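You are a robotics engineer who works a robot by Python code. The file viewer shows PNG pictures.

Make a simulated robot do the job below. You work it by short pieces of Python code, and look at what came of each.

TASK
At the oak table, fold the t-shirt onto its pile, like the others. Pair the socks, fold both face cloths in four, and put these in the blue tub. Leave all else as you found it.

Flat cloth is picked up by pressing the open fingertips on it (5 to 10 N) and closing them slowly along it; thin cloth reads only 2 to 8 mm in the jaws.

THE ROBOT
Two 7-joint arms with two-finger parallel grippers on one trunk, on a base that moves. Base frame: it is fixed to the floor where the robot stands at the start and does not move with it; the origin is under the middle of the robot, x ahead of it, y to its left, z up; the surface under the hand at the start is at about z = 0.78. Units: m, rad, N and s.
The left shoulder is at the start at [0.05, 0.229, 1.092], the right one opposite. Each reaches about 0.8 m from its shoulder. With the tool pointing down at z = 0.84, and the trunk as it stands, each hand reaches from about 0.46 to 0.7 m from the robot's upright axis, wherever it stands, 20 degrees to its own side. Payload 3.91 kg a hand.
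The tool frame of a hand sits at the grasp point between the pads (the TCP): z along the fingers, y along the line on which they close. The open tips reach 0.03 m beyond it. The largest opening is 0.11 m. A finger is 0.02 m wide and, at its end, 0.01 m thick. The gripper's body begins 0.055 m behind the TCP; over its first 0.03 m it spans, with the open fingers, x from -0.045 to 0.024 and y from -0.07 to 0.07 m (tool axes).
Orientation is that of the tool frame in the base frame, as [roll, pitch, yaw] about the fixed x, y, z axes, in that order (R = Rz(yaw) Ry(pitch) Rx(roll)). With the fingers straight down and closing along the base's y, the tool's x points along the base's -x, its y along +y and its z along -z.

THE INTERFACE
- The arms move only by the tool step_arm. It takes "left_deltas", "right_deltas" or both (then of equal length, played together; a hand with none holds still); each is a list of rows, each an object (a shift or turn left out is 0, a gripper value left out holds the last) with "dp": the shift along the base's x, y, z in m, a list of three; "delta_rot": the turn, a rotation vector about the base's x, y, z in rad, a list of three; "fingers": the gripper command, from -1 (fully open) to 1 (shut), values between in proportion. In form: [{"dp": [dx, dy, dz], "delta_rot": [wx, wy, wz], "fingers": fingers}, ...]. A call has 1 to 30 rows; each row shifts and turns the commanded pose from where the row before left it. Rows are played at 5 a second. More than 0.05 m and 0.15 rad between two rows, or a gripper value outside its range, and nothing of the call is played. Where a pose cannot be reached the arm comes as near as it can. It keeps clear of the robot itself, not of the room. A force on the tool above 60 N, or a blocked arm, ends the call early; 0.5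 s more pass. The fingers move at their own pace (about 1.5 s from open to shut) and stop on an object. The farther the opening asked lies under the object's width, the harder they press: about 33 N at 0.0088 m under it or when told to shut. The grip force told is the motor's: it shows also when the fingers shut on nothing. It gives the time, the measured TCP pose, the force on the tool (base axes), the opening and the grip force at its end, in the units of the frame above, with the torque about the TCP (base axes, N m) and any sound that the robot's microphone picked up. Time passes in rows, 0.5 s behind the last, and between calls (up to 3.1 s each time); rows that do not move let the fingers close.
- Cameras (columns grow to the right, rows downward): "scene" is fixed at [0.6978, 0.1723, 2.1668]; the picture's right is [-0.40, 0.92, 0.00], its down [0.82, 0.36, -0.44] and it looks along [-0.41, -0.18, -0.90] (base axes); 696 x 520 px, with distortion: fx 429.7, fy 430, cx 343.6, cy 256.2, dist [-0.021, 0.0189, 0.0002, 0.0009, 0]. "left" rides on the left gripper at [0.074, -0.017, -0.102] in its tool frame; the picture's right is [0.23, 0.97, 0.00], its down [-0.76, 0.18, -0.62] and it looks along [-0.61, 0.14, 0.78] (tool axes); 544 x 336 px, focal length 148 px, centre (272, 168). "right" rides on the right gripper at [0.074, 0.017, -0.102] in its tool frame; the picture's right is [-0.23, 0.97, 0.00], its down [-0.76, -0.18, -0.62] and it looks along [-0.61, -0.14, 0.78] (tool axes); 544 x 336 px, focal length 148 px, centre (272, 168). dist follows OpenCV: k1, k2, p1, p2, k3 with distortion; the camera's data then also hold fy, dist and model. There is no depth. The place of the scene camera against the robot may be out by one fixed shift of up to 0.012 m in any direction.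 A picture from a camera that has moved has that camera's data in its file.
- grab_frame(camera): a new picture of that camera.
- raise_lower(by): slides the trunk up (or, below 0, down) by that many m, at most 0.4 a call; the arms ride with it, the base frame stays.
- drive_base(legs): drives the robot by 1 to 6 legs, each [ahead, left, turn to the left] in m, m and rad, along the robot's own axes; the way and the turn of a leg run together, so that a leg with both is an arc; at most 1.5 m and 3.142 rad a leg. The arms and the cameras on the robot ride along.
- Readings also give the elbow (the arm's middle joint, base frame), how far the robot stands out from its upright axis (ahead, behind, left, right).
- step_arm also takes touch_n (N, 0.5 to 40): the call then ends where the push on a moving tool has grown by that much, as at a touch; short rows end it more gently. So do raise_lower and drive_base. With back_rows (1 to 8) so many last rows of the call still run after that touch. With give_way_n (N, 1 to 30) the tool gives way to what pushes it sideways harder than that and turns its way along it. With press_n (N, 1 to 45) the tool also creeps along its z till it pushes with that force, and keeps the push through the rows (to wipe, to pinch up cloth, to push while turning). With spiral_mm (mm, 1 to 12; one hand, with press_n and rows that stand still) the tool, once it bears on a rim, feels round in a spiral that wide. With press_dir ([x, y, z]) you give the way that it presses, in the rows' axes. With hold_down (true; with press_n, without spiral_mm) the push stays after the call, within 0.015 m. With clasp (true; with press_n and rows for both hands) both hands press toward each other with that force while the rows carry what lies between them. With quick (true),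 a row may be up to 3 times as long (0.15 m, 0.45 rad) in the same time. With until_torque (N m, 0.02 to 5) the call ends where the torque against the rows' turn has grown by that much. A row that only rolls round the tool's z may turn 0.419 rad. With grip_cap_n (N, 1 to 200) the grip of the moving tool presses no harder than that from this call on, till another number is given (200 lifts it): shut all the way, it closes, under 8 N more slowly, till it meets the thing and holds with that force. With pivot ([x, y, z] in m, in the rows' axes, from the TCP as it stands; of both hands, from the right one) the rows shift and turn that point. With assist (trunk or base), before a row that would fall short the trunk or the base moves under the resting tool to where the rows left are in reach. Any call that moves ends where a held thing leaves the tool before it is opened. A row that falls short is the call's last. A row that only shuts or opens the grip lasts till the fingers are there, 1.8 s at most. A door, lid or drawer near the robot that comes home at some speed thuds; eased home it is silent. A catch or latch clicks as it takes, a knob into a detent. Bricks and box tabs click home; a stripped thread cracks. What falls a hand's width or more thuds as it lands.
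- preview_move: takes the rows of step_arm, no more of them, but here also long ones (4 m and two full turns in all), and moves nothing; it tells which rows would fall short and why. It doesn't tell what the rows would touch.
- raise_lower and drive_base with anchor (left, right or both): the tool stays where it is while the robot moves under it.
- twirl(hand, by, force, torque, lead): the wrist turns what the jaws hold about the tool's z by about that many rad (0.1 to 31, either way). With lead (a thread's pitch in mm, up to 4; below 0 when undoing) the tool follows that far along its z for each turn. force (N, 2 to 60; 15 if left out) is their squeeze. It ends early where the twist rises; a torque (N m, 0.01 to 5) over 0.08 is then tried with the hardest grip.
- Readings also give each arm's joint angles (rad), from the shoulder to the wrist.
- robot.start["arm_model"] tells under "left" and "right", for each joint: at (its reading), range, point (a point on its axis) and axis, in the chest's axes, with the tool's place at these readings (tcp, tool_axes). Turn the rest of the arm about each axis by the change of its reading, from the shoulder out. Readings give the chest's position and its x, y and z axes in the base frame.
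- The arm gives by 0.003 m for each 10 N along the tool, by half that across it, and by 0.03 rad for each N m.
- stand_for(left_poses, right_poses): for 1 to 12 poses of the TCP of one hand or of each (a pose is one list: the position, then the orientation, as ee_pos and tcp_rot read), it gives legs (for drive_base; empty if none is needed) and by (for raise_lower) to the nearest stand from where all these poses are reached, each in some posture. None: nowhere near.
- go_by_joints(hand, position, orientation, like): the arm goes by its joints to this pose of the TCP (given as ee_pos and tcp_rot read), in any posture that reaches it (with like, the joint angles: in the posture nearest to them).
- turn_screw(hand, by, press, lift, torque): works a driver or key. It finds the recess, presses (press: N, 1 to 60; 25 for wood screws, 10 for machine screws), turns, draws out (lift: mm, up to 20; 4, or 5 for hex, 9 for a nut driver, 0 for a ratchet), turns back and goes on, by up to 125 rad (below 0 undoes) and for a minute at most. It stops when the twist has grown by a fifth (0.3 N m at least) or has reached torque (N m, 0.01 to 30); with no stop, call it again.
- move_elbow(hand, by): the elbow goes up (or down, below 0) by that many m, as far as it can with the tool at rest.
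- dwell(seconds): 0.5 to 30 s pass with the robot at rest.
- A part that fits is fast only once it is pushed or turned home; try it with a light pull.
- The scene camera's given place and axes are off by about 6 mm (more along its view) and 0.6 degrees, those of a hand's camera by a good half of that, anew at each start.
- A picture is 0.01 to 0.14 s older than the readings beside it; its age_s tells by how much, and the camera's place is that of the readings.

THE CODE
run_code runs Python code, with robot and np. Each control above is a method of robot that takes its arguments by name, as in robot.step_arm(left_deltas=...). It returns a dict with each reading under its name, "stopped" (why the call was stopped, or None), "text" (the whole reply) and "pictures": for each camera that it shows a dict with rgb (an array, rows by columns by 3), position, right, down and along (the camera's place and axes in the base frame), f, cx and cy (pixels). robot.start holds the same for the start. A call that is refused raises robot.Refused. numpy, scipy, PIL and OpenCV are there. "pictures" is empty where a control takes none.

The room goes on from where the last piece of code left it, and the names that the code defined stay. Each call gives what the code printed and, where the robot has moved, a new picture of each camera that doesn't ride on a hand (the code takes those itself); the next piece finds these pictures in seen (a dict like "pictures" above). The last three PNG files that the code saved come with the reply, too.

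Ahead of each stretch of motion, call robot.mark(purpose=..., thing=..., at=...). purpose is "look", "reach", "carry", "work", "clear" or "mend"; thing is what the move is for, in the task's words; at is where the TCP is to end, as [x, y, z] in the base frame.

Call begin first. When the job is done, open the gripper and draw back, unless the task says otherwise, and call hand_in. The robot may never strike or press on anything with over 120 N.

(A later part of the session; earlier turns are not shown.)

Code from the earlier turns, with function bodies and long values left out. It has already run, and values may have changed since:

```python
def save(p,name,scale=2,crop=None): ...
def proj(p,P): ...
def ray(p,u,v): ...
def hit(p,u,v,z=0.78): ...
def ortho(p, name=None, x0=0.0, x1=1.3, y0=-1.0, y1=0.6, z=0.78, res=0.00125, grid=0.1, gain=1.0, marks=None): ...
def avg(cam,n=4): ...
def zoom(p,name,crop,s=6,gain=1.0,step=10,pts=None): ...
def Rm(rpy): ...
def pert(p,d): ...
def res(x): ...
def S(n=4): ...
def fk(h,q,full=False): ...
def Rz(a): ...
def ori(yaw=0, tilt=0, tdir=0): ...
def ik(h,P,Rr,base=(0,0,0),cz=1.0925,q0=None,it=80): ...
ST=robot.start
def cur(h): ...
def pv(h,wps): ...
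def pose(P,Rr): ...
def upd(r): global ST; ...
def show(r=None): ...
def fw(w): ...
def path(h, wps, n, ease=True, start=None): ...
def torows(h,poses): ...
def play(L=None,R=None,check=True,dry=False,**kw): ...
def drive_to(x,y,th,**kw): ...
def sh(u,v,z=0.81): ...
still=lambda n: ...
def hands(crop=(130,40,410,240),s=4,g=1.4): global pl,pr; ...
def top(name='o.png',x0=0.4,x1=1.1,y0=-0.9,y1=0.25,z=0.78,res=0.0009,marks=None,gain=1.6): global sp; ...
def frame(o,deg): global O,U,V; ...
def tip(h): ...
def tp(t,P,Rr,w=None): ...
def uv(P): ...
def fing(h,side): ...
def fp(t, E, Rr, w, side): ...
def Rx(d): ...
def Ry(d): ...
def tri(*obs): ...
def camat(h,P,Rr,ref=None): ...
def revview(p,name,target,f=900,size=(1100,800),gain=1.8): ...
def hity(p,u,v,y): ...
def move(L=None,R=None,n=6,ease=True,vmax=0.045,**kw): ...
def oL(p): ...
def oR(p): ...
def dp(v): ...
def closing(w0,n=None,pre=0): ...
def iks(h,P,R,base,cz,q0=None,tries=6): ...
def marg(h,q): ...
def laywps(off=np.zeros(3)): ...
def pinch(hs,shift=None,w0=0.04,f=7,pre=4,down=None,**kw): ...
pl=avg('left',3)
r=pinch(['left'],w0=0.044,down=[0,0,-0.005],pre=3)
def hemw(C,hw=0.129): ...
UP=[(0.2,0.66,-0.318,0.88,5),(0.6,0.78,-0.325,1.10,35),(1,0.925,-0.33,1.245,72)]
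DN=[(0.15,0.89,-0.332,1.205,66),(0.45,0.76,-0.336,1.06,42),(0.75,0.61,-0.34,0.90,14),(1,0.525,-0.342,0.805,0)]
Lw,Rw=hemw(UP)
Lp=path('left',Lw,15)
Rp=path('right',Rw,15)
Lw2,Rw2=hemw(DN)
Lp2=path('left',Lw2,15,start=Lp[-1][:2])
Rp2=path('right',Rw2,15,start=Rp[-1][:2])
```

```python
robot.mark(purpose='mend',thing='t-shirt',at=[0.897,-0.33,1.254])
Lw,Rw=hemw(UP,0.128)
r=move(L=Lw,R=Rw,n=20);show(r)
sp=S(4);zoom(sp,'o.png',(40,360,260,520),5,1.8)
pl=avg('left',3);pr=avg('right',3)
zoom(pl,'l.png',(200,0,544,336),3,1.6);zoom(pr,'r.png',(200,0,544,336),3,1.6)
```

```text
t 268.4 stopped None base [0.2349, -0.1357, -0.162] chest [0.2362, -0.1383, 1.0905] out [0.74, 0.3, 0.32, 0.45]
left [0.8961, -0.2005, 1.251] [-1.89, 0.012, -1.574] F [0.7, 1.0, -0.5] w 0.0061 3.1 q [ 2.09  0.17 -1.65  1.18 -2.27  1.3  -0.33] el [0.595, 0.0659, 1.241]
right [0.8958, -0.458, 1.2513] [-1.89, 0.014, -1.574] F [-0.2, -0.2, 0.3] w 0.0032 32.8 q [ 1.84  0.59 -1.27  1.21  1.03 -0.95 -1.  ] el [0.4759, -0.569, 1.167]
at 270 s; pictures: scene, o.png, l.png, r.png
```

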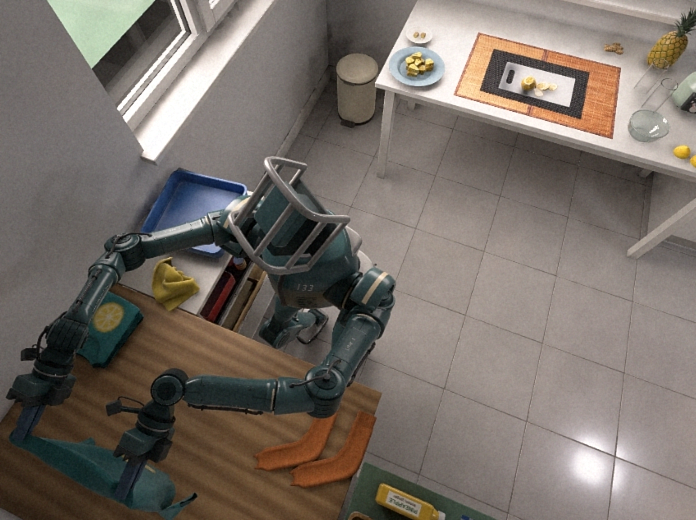

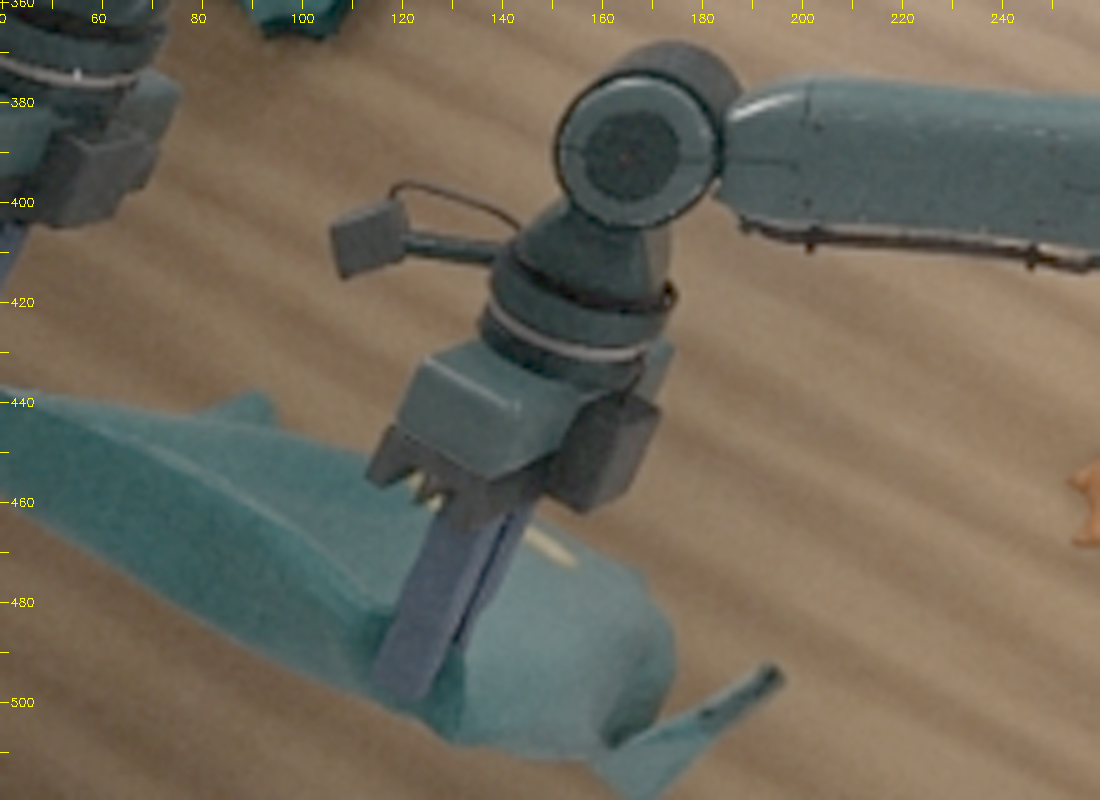

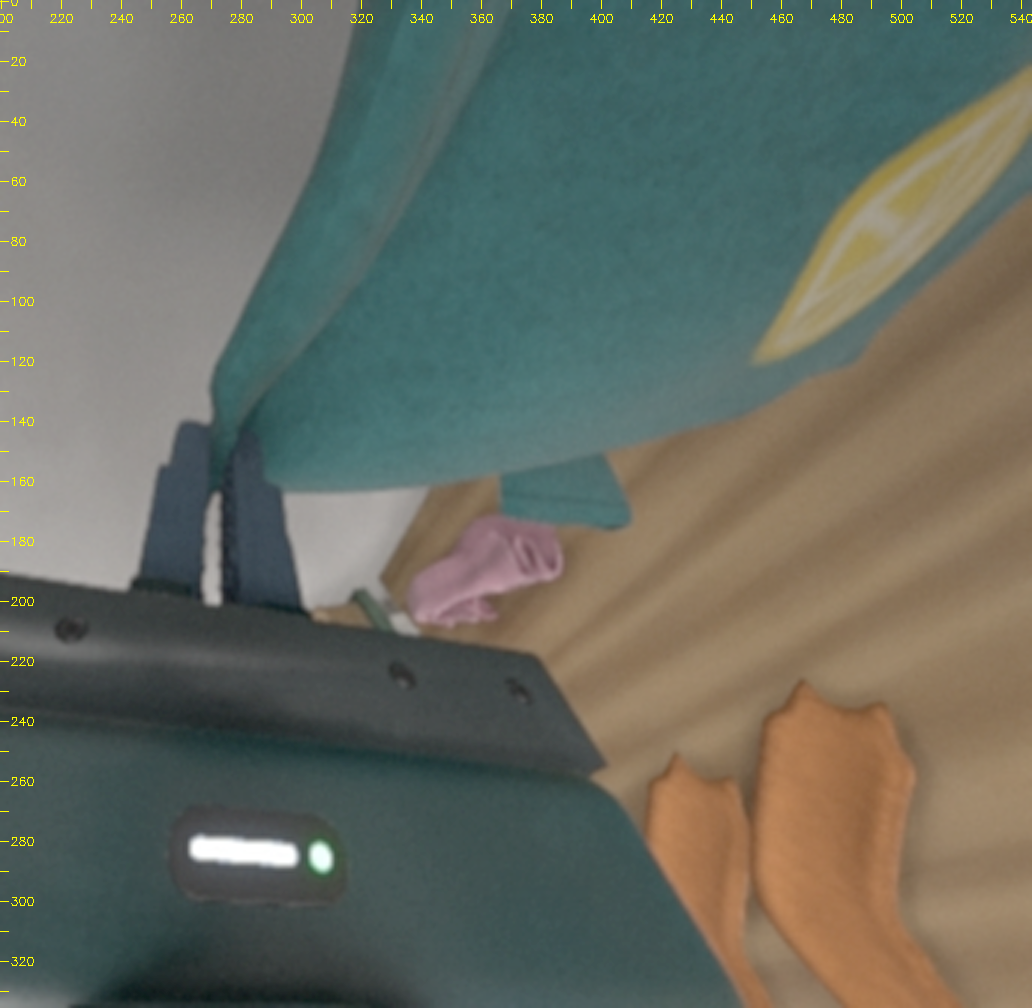

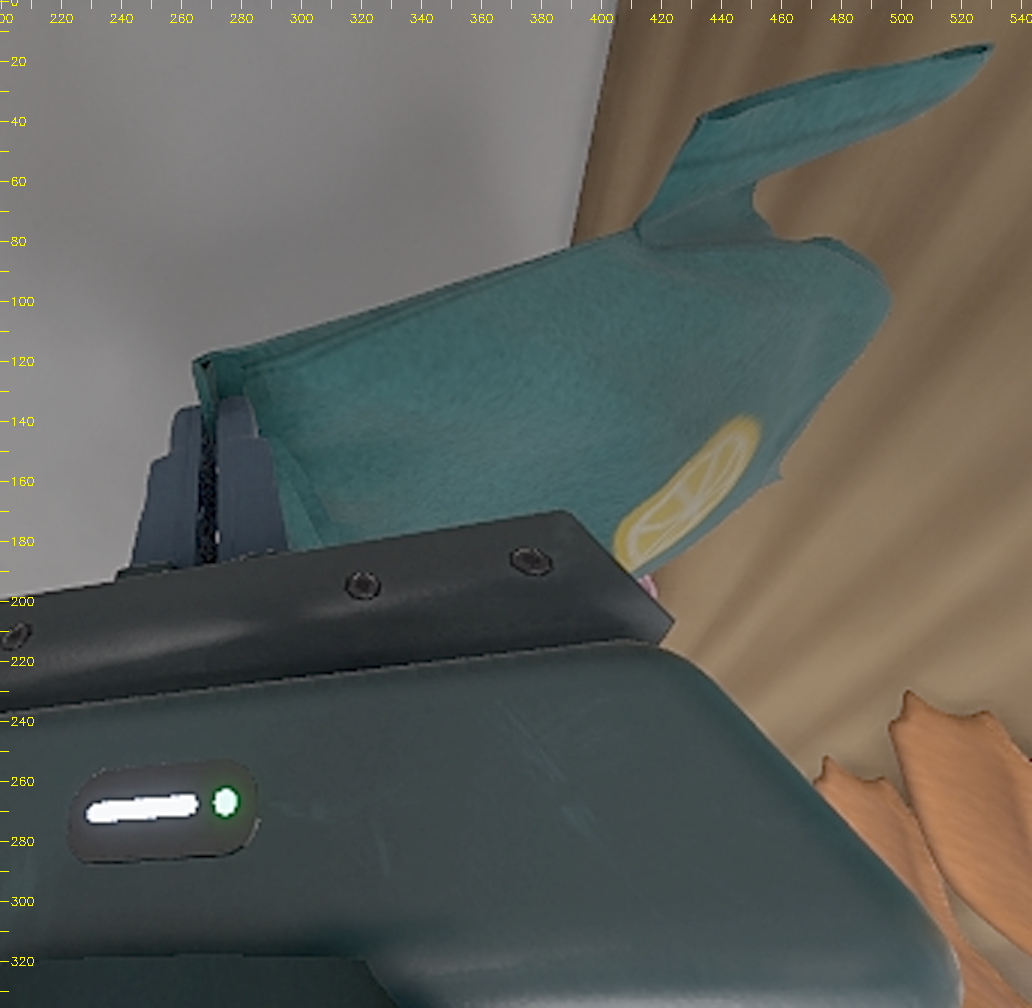

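```python
DN=[(0.10,0.945,-0.333,1.225,76),(0.22,0.895,-0.334,1.18,66),(0.48,0.76,-0.337,1.05,42),(0.76,0.605,-0.341,0.895,14),(1,0.515,-0.343,0.800,0)]
Lw,Rw=hemw(DN,0.131)
robot.mark(purpose='mend',thing='t-shirt',at=[0.515,-0.343,0.83])
r=move(L=Lw,R=Rw,n=26,ease=False);show(r)
top(x0=0.42,x1=1.05,y0=-0.68,y1=0.0,z=0.785,res=0.0006)
pl=avg('left',3);pr=avg('right',3)
zoom(pl,'l.png',(0,0,400,220),3,1.6);zoom(pr,'r.png',(0,0,400,220),3,1.6)
```

```text
t 276.0 stopped None base [0.2349, -0.1357, -0.162] chest [0.2362, -0.1382, 1.0908] out [0.42, 0.3, 0.32, 0.58]
left [0.5149, -0.2127, 0.8297] [3.138, -0.004, -1.588] F [-0.3, 0.1, 0.0] w 0.0044 33.2 q [ 1.43  0.18 -1.7   2.03 -1.76  1.49  0.44] el [0.6297, 0.065, 1.0459]
right [0.5149, -0.474, 0.8297] [3.136, -0.005, -1.594] F [0.3, -0.3, 0.4] w 0.0032 33.2 q [ 1.33  1.29 -1.58  2.26  1.36 -1.44 -0.72] el [0.3, -0.6769, 1.0658]
at 277 s; pictures: scene, o.png, l.png, r.png
```

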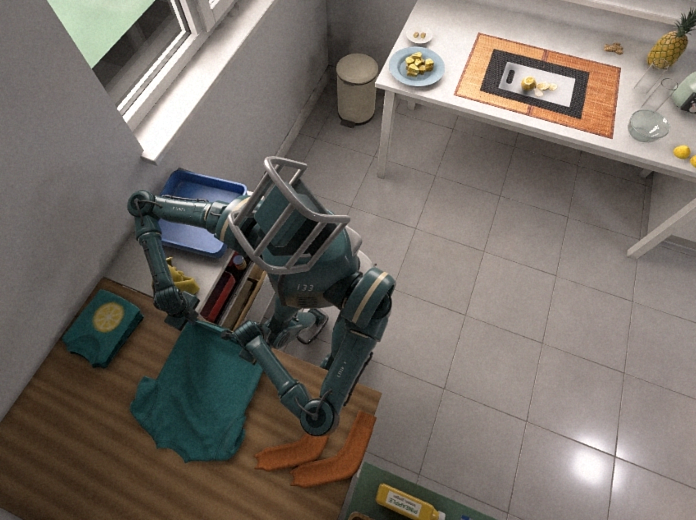

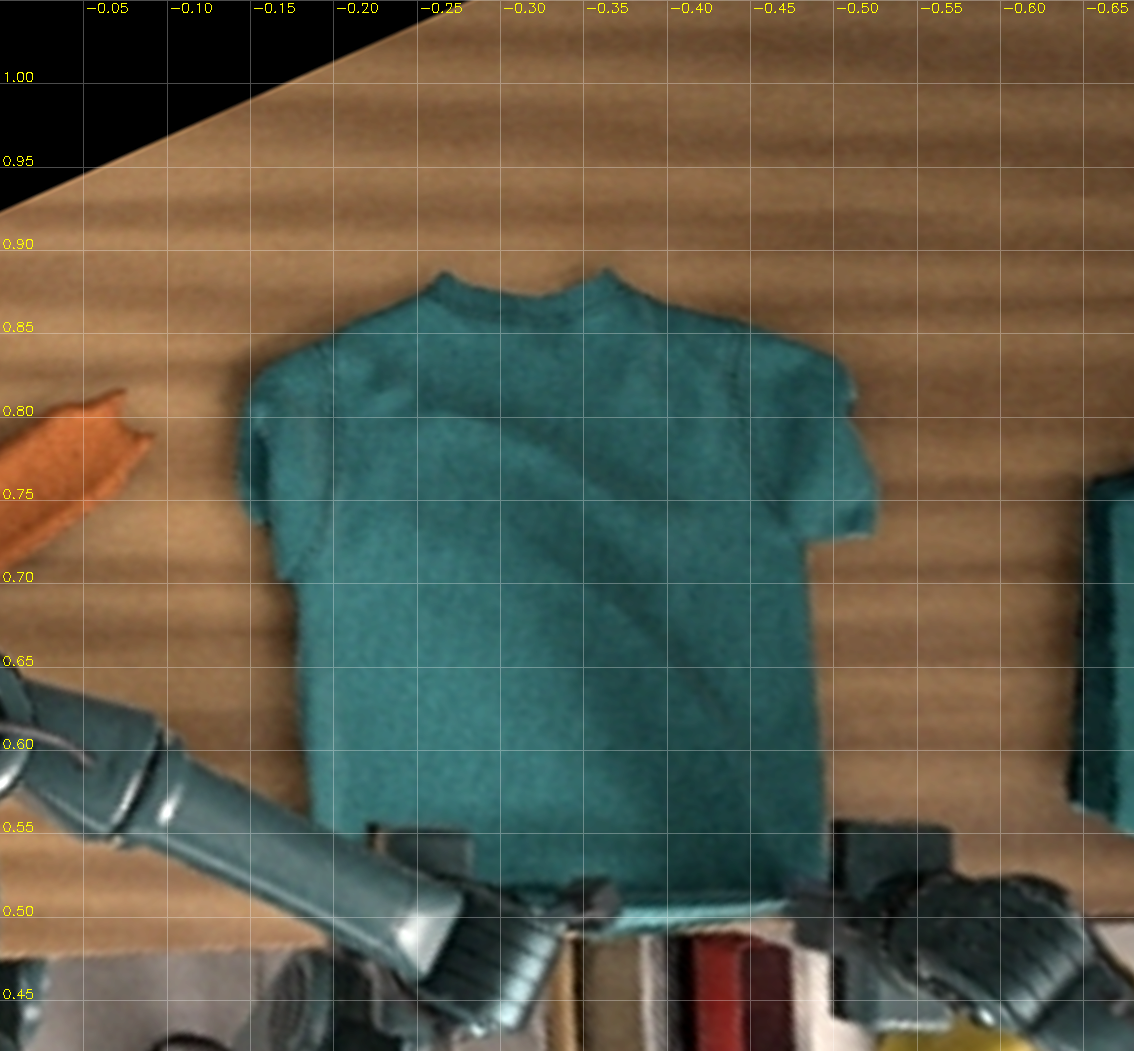

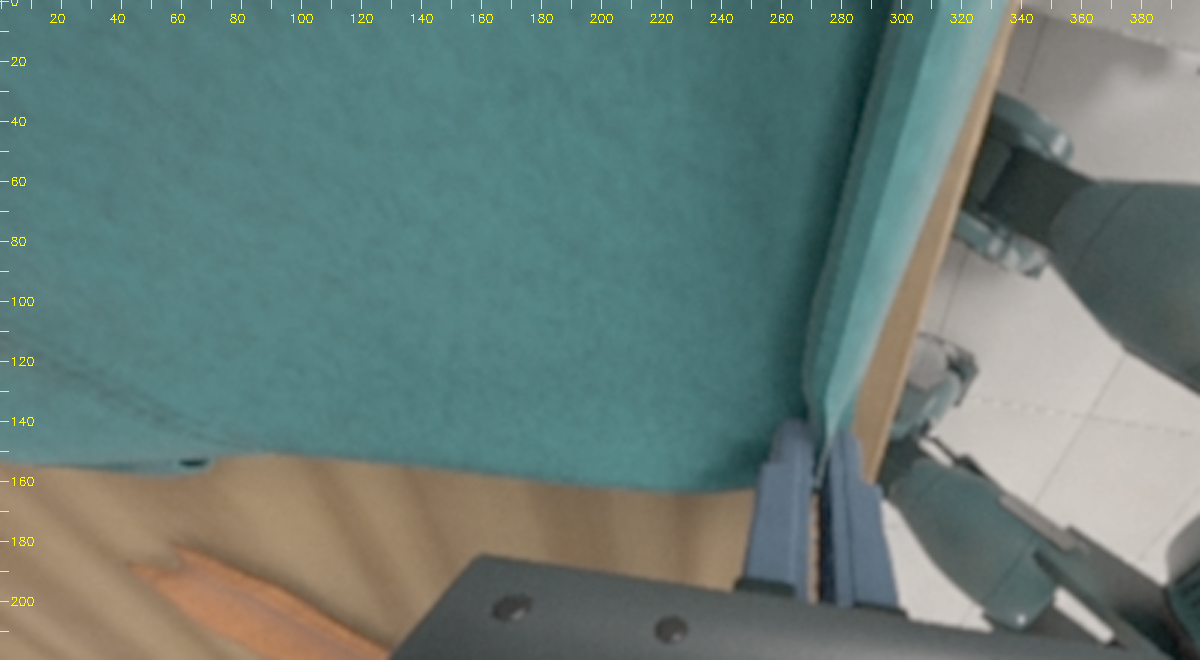

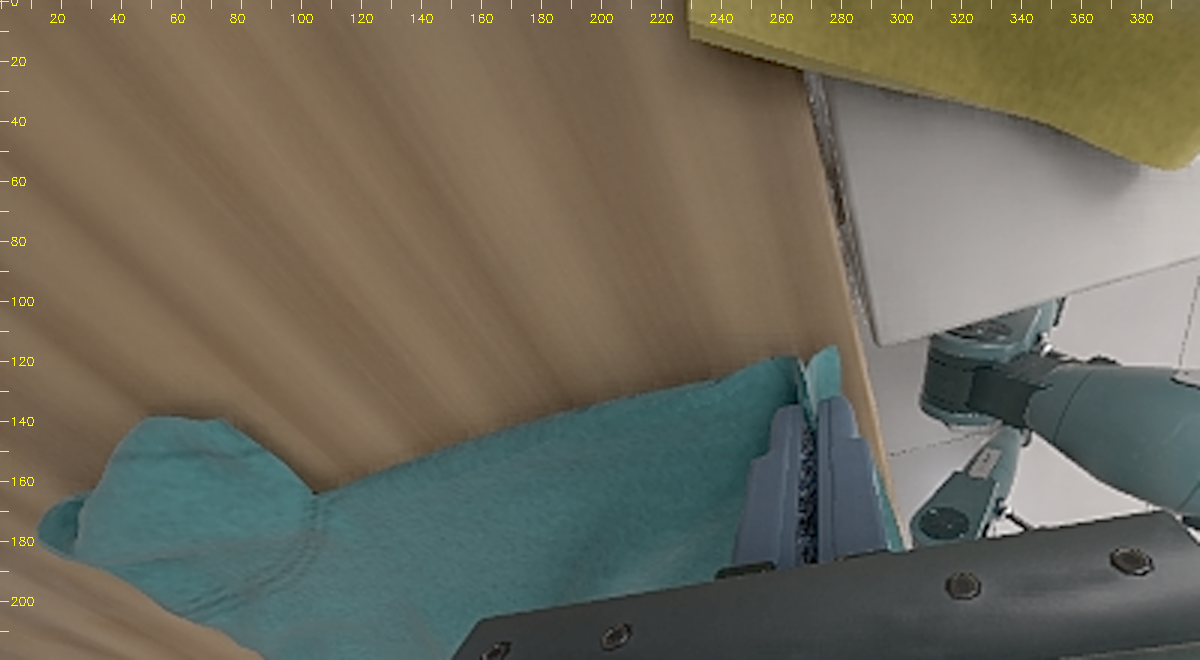

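```python
robot.mark(purpose='mend',thing='t-shirt',at=[0.79,-0.16,0.87])
tl,tr=tip('left'),tip('right')
r=move(L=[tp(0.55,tl+[-0.002,0.030,0],ori(90),0),tp(0.62,tl+[-0.002,0.030,0],ori(90),0),tp(1,tl+[-0.006,0.030,0.006],ori(90),0.044)],
       R=[tp(0.55,tr+[0.002,0.030,0],ori(90),0),tp(0.62,tr+[0.002,0.030,0],ori(90),0),tp(1,tr+[-0.002,0.030,0.006],ori(90),0.044)],n=9,ease=False)
r=move(L=[tp(0.2,[0.515,-0.18,0.855],ori(100)),tp(1,[0.785,-0.135,0.845],ori(180,10,0),0.04)],R=[tp(0.2,[0.52,-0.445,0.855],ori(80)),tp(1,[0.785,-0.505,0.845],ori(0,12,0),0.04)],n=14);show(r)
top(x0=0.40,x1=1.0,y0=-0.68,y1=0.0,z=0.785,res=0.0006)
pl=avg('left',4);pr=avg('right',4)
zoom(pl,'l.png',(100,0,544,220),2.7,1.6);zoom(pr,'r.png',(0,0,444,220),2.7,1.6)
```

```text
t 283.8 stopped None base [0.2349, -0.1357, -0.162] chest [0.2362, -0.1382, 1.09] out [0.63, 0.3, 0.4, 0.48]
left [0.7797, -0.1353, 0.8746] [3.136, -0.178, -0.002] F [-0.3, 0.5, 0.1] w 0.0398 0.1 q [ 1.51  0.43 -1.57  1.5  -1.79  1.47  1.24] el [0.6271, 0.142, 1.0729]
right [0.7796, -0.5046, 0.8748] [3.14, 0.204, -3.138] F [0.4, -0.2, 0.0] w 0.0405 0.1 q [ 1.45  0.73 -1.46  1.29  1.4  -1.38  0.39] el [0.4559, -0.6011, 1.0622]
at 284 s; pictures: scene, o.png, l.png, r.png
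```

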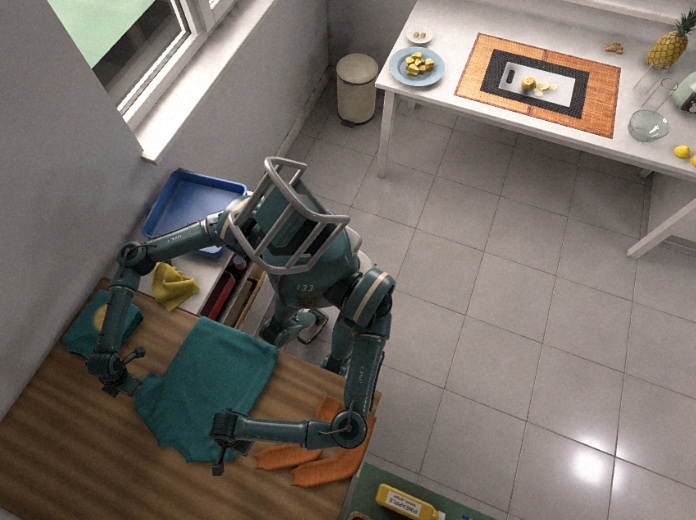

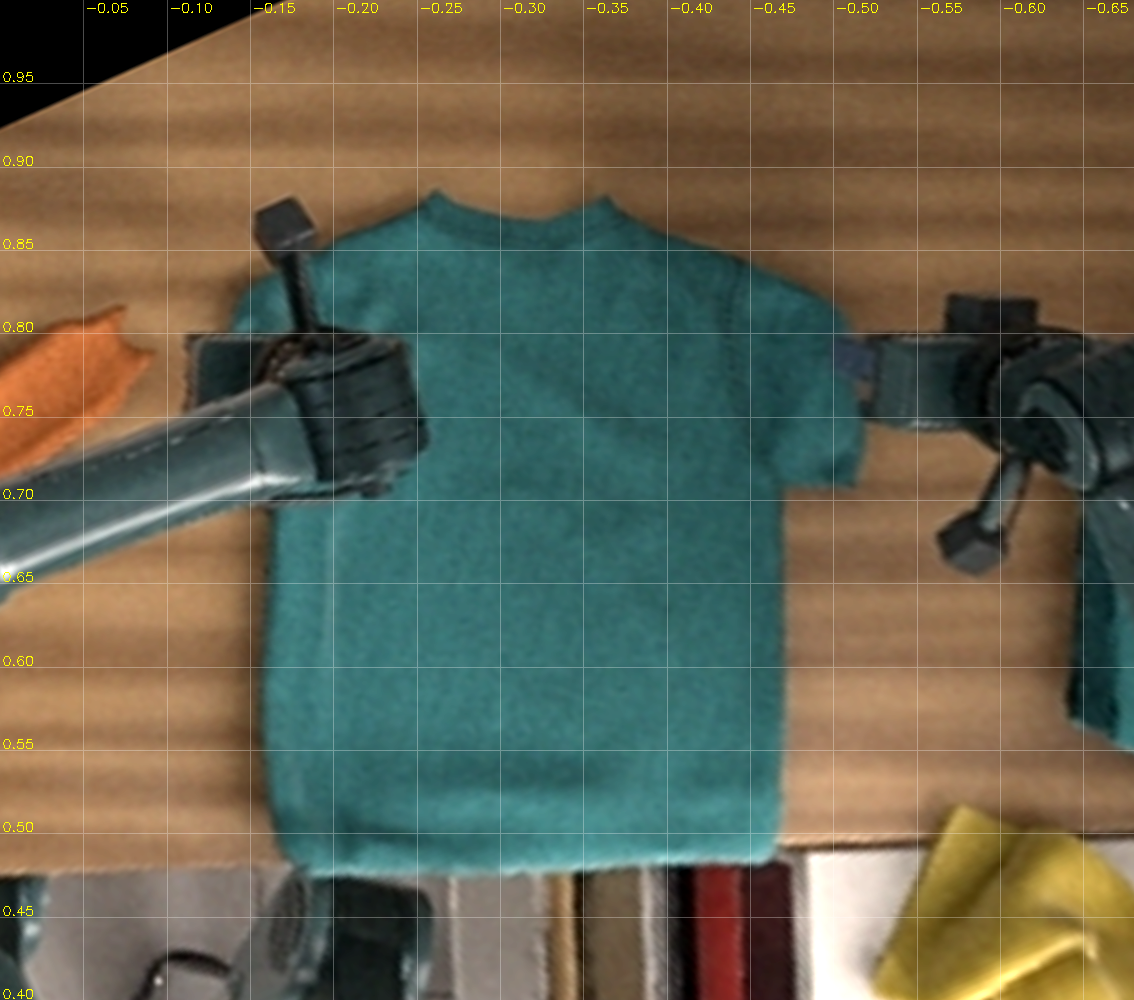

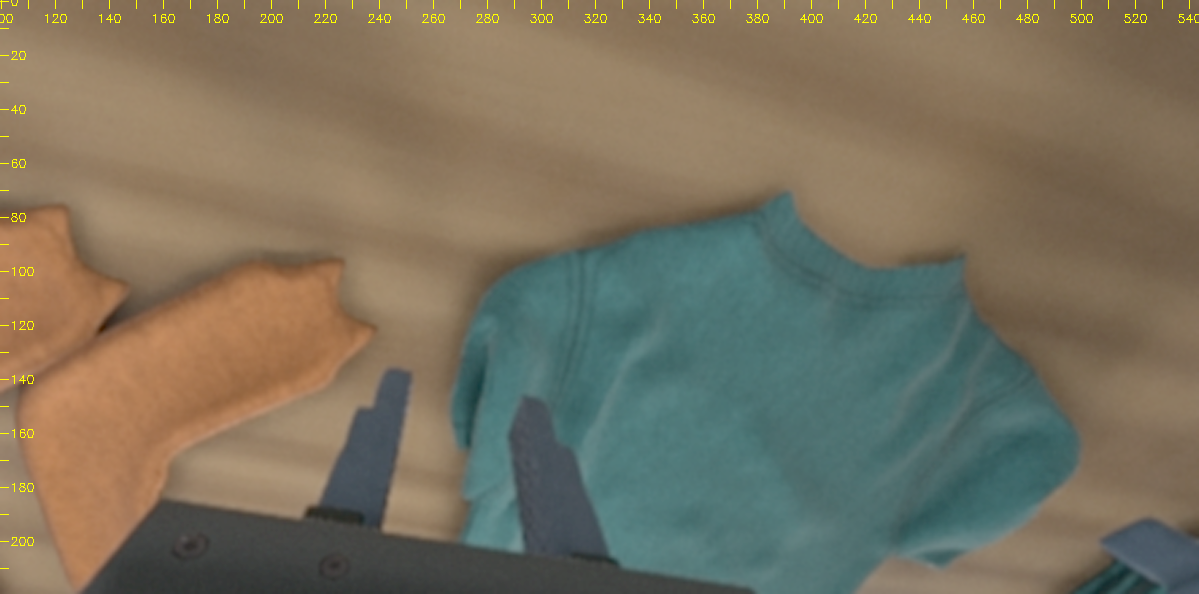

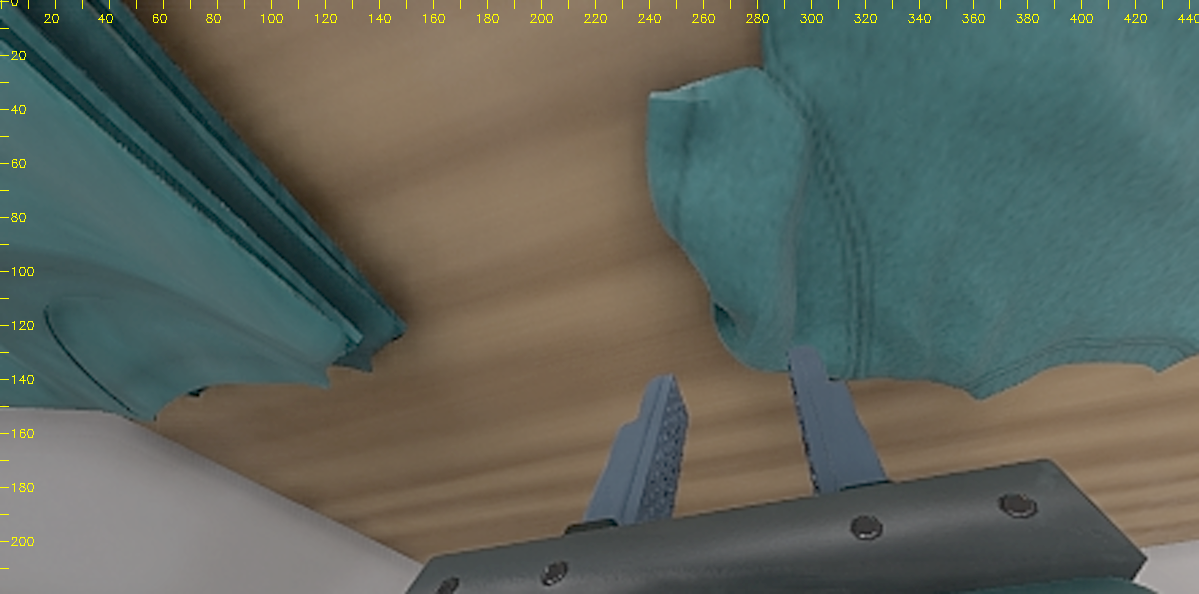

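```python
pl=avg('left',10);pr=avg('right',6)
ortho(pl,'l.png',x0=0.66,x1=0.90,y0=-0.30,y1=-0.08,z=0.795,res=0.00025,gain=1.9,grid=0.02)
ortho(pr,'r.png',x0=0.66,x1=0.90,y0=-0.58,y1=-0.36,z=0.795,res=0.00025,gain=1.9,grid=0.02)
rv=revview(pr,'o.png',[0.62,-0.30,0.78],f=700,size=(1100,700))
```

```text
at 284 s; pictures: l.png, r.png, o.png
```

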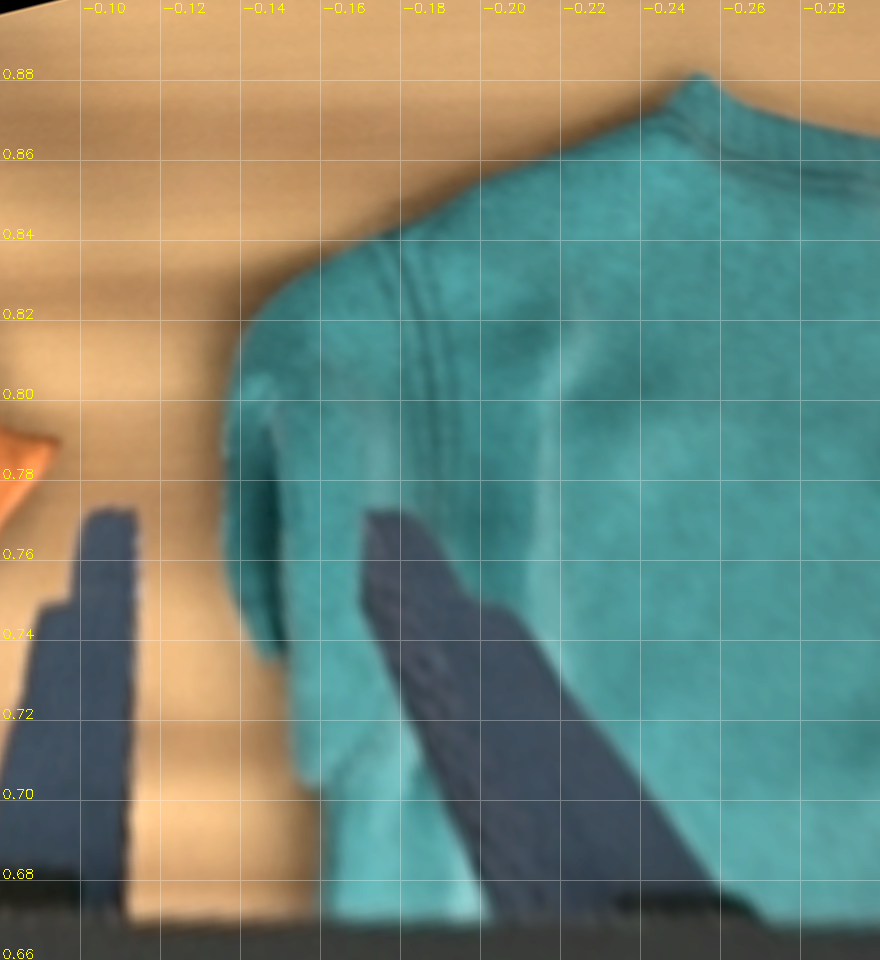

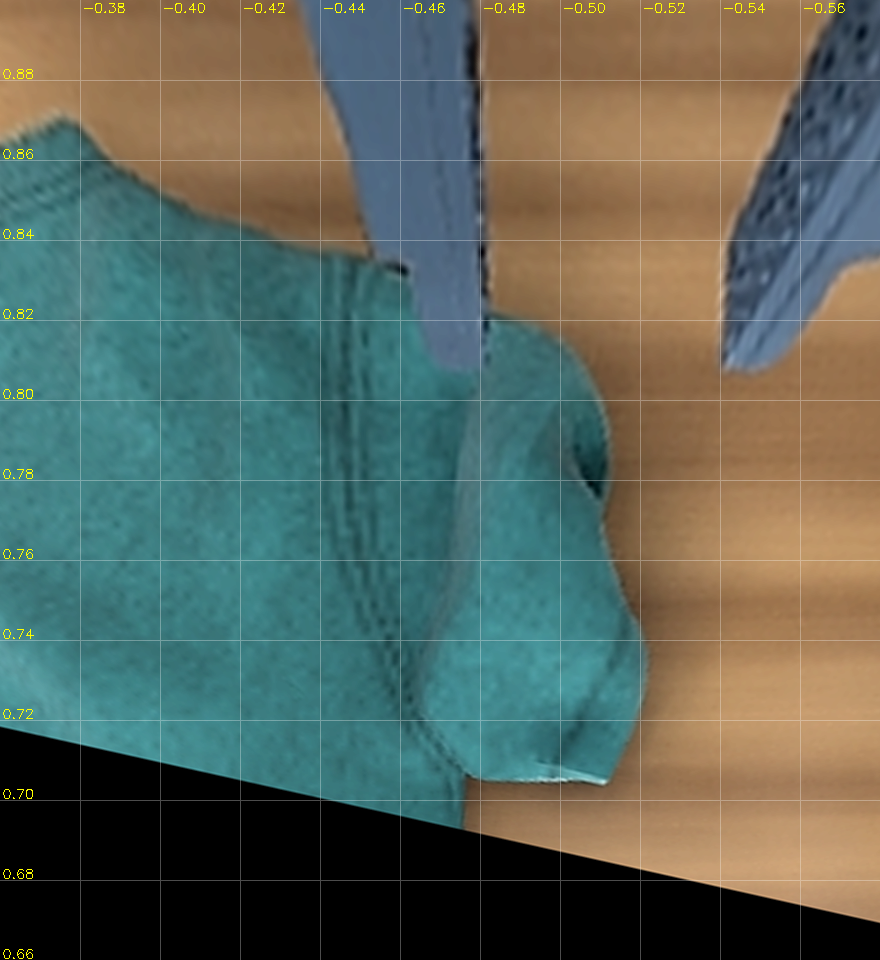

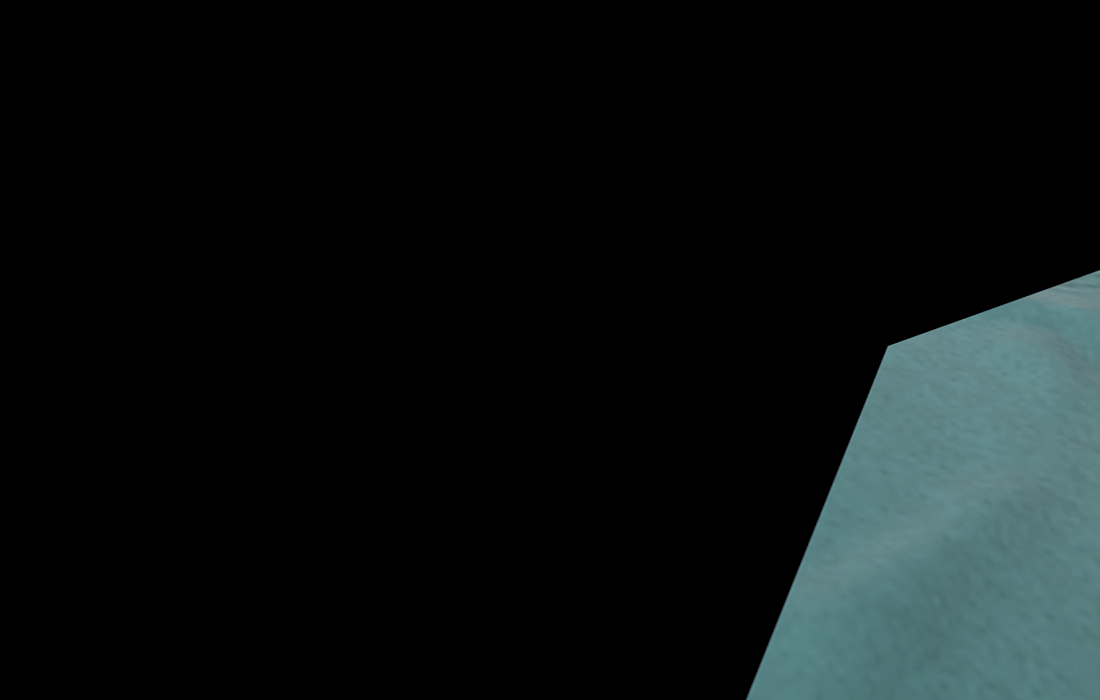

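```python
def hyp(L,R,base=None,n=8):
    # L,R: lists of (t,P,R,w) in the world; dry run as if the base stood at 'base'
    bx,by,bt=ST['robot x, y, heading']
    if base is None: base=(bx,by,bt)
    Q=Rz(bt-base[2])
    a={}
    for h,W in(('left',L),('right',R)):
        if W is None: continue
        ps=[(Q@(np.array(P)-[base[0],base[1],0])+[bx,by,0],Q@Rr,None) for _,P,Rr,_ in W]
        a[h+'_deltas']=torows(h,ps)[0]
    return robot.preview_move(**a)['text']
def oo(yaw,roll,fwd): return Rx(roll)@Ry(-fwd)@ori(yaw)
print(oo(0,32,0)[:,2])
YC=-0.312
def flapw(side,yaw,fwd,x,vp,ve,vs):
    s=side
    return [tp(0,[x,YC+s*vp,0.85],oo(yaw,0,fwd)),tp(0,[x,YC+s*vp,0.785],oo(yaw,0,fwd)),tp(0,[x,YC+s*0.09,0.84],oo(yaw,s*14,fwd)),tp(0,[x,YC+s*ve,0.80],oo(yaw,s*32,fwd)),tp(0,[x,YC+s*vs,0.80],oo(yaw,-s*18,fwd))]
print('left flap, L near R far:',hyp(flapw(1,180,0,0.527,0.125,0.06,-0.04),flapw(1,0,15,0.825,0.16,0.02,-0.06)))
for B in ((0.235,-0.14,-22),(0.25,-0.15,-25)):
    print('left flap, L far',B,hyp(flapw(1,180,20,0.825,0.16,0.02,-0.06),flapw(1,0,0,0.527,0.125,0.06,-0.04),(B[0],B[1],np.radians(B[2]))))
for B in ((0.28,-0.16,-35),(0.26,-0.16,-35),(0.27,-0.16,-28)):
    print('right flap, L far',B,hyp(flapw(-1,180,22,0.82,0.18,0.0,-0.06),flapw(-1,0,0,0.527,0.125,0.06,-0.04),(B[0],B[1],np.radians(B[2]))))
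```

```text
[ 0.          0.52991926 -0.8480481 ]
left flap, L near R far: every row is in reach
left flap, L far (0.235, -0.14, -22) every row is in reach
left flap, L far (0.25, -0.15, -25) every row is in reach
right flap, L far (0.28, -0.16, -35) every row is in reach
right flap, L far (0.26, -0.16, -35) every row is in reach
right flap, L far (0.27, -0.16, -28) every row is in reach
at 284 s; pictures: scene
```

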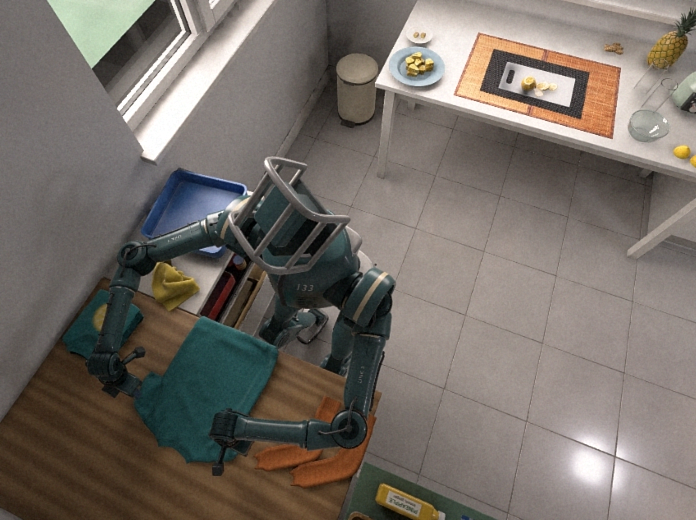

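```python
for B in ((0.26,-0.155,-27),(0.262,-0.158,-29)):
    Bq=(B[0],B[1],np.radians(B[2]))
    print(B,hyp(flapw(1,180,20,0.825,0.16,0.02,-0.06),flapw(1,0,0,0.527,0.125,0.06,-0.04),Bq),hyp(flapw(-1,180,24,0.82,0.18,0.0,-0.06),flapw(-1,0,0,0.527,0.125,0.06,-0.04),Bq))
robot.mark(purpose='mend',thing='t-shirt',at=[0.845,-0.225,0.815])
r=move(L=[tp(0.6,[0.795,-0.215,0.822],oo(180,0,15)),tp(1,[0.795,-0.225,0.797],oo(180,0,16))],R=[tp(0.6,[0.795,-0.41,0.822],oo(0,0,14)),tp(1,[0.795,-0.40,0.792],oo(0,0,14))],n=6)
rows=lambda d,n:[{'dp':[float(v)/n for v in d]} for _ in range(n)]
r=upd(robot.step_arm(left_deltas=still(3)+rows([0.064,-0.002,0],6),right_deltas=still(3)+rows([0.068,-0.002,0],6),press_n=3,press_dir=[0,0,-1]));show(r)
top(x0=0.40,x1=1.0,y0=-0.68,y1=0.0,z=0.785,res=0.0006)
```

```text
(0.26, -0.155, -27) every row is in reach left hand would fall short: row 2 (row 2: joint 2 at its end (1 is at the shoulder); short by 0.022 m and 0.0 rad; another posture of the arm reaches the last pose; with assist the robot looks for a place from which the rows are in reach)
(0.262, -0.158, -29) every row is in reach every row is in reach
t 288.3 stopped None base [0.2349, -0.1357, -0.162] chest [0.236, -0.1381, 1.0912] out [0.68, 0.3, 0.3, 0.37]
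left [0.8506, -0.2265, 0.815] [-3.138, -0.274, 0.0] F [-0.3, 0.7, 0.5] w 0.0398 0.0 q [ 1.42  0.01 -1.62  0.83 -1.89  1.29  1.05] el [0.623, 0.012, 1.0422]
right [0.8548, -0.4015, 0.8146] [3.139, 0.242, 3.137] F [-1.0, 0.0, 2.2] w 0.0405 0.0 q [ 1.37  0.31 -1.48  0.87  1.31 -1.24  0.42] el [0.5262, -0.4972, 1.0329]
at 289 s; pictures: scene, o.png
```

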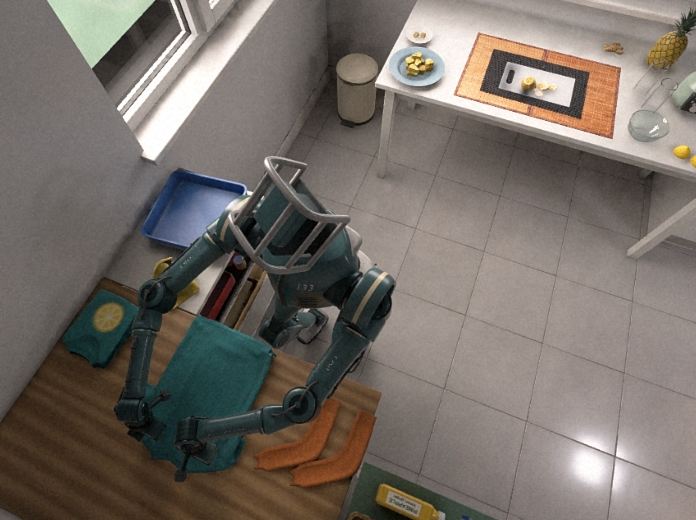

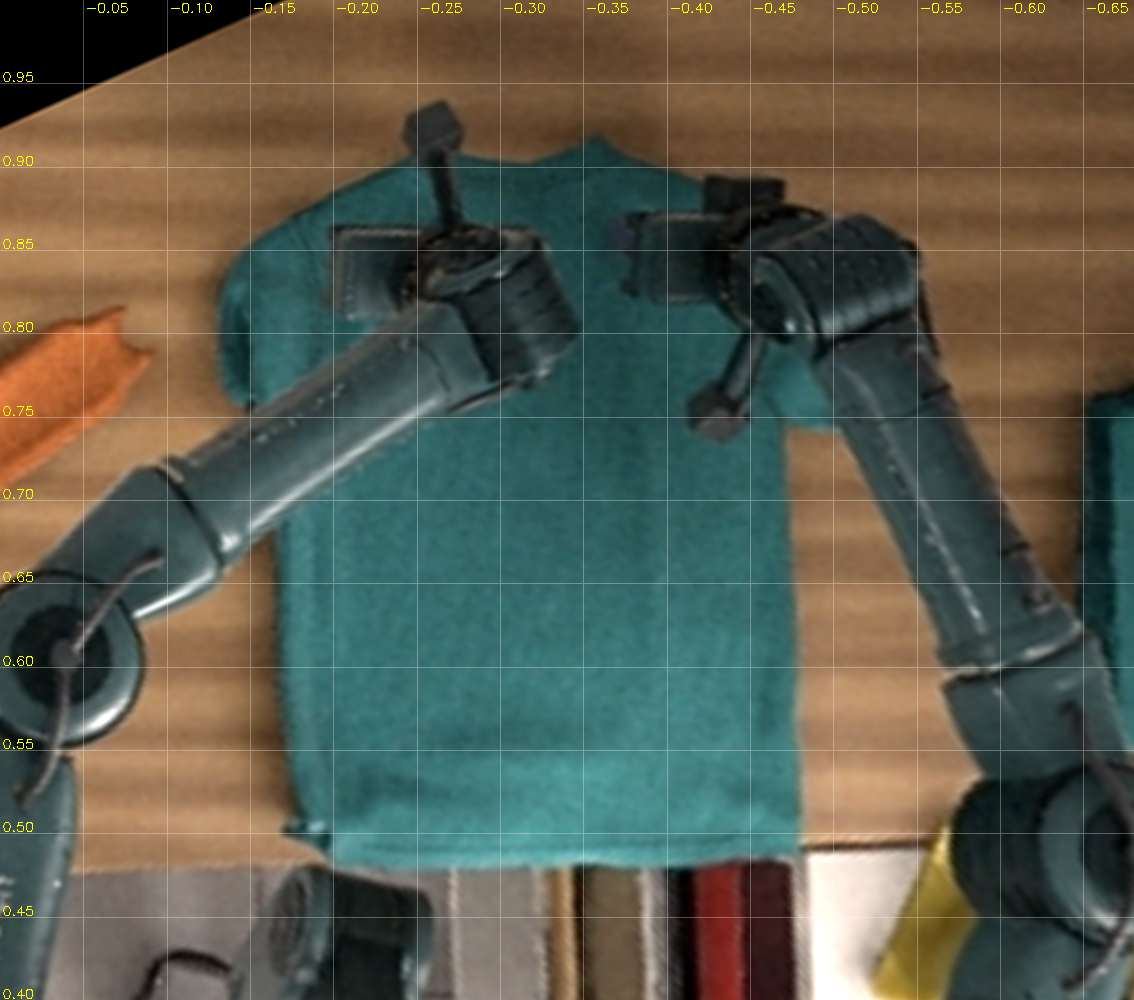

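```python
def pre(wp,base):
    bx,by,bt=ST['robot x, y, heading'];Q=Rz(bt-base[2]);t,P,Rr,w=wp
    return (t,Q@(np.array(P)-[base[0],base[1],0])+[bx,by,0],Q@Rr,w)
BQ=(0.258,-0.158,np.radians(-29))
print(hyp(flapw(1,180,20,0.80,0.16,0.02,-0.06),flapw(1,0,0,0.512,0.12,0.06,-0.04),BQ),hyp(flapw(-1,180,22,0.80,0.18,0.0,-0.06),flapw(-1,0,0,0.512,0.135,0.06,-0.04),BQ))
robot.mark(purpose='reach',thing='t-shirt',at=[0.79,-0.485,0.86])
tr=tip('right')
r=move(L=[tp(0.3,tip('left')+[-0.003,0,0.04],oo(180,0,17)),pre(tp(1,[0.797,-0.48,0.86],oo(182,0,22),0.044),BQ)],R=[tp(0.2,tr+[-0.01,0,0.05],oo(0,0,12)),pre(tp(1,[0.515,-0.448,0.84],oo(2,0,0),0.04),BQ)],n=10)
r=drive_to(*BQ);show(r)
top(x0=0.40,x1=1.0,y0=-0.68,y1=0.0,z=0.785,res=0.0006)
pl=avg('left',4);pr=avg('right',4)
ortho(pl,'l.png',x0=0.70,x1=0.94,y0=-0.56,y1=-0.22,z=0.795,res=0.0003,gain=1.9,grid=0.02)
ortho(pr,'r.png',x0=0.44,x1=0.62,y0=-0.52,y1=-0.14,z=0.786,res=0.0003,gain=1.9,grid=0.02)
```

```text
every row is in reach every row is in reach
t 293.3 stopped None base [0.2563, -0.1612, -0.503] chest [0.2581, -0.16, 1.0916] out [0.65, 0.3, 0.3, 0.48]
left [0.7875, -0.4763, 0.8884] [3.131, -0.386, 0.039] F [0.1, 0.6, 0.0] w 0.0439 0.0 q [ 1.54 -0.13 -1.62  0.78 -1.95  1.46  1.48] el [0.6499, -0.1841, 1.0812]
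right [0.5163, -0.4463, 0.8686] [3.14, 0.005, -3.101] F [-0.2, -0.1, 0.4] w 0.0405 0.1 q [ 1.41  0.72 -1.51  2.13  1.44 -1.59  0.85] el [0.3119, -0.668, 1.0531]
at 293 s; pictures: scene, o.png, l.png, r.png
```

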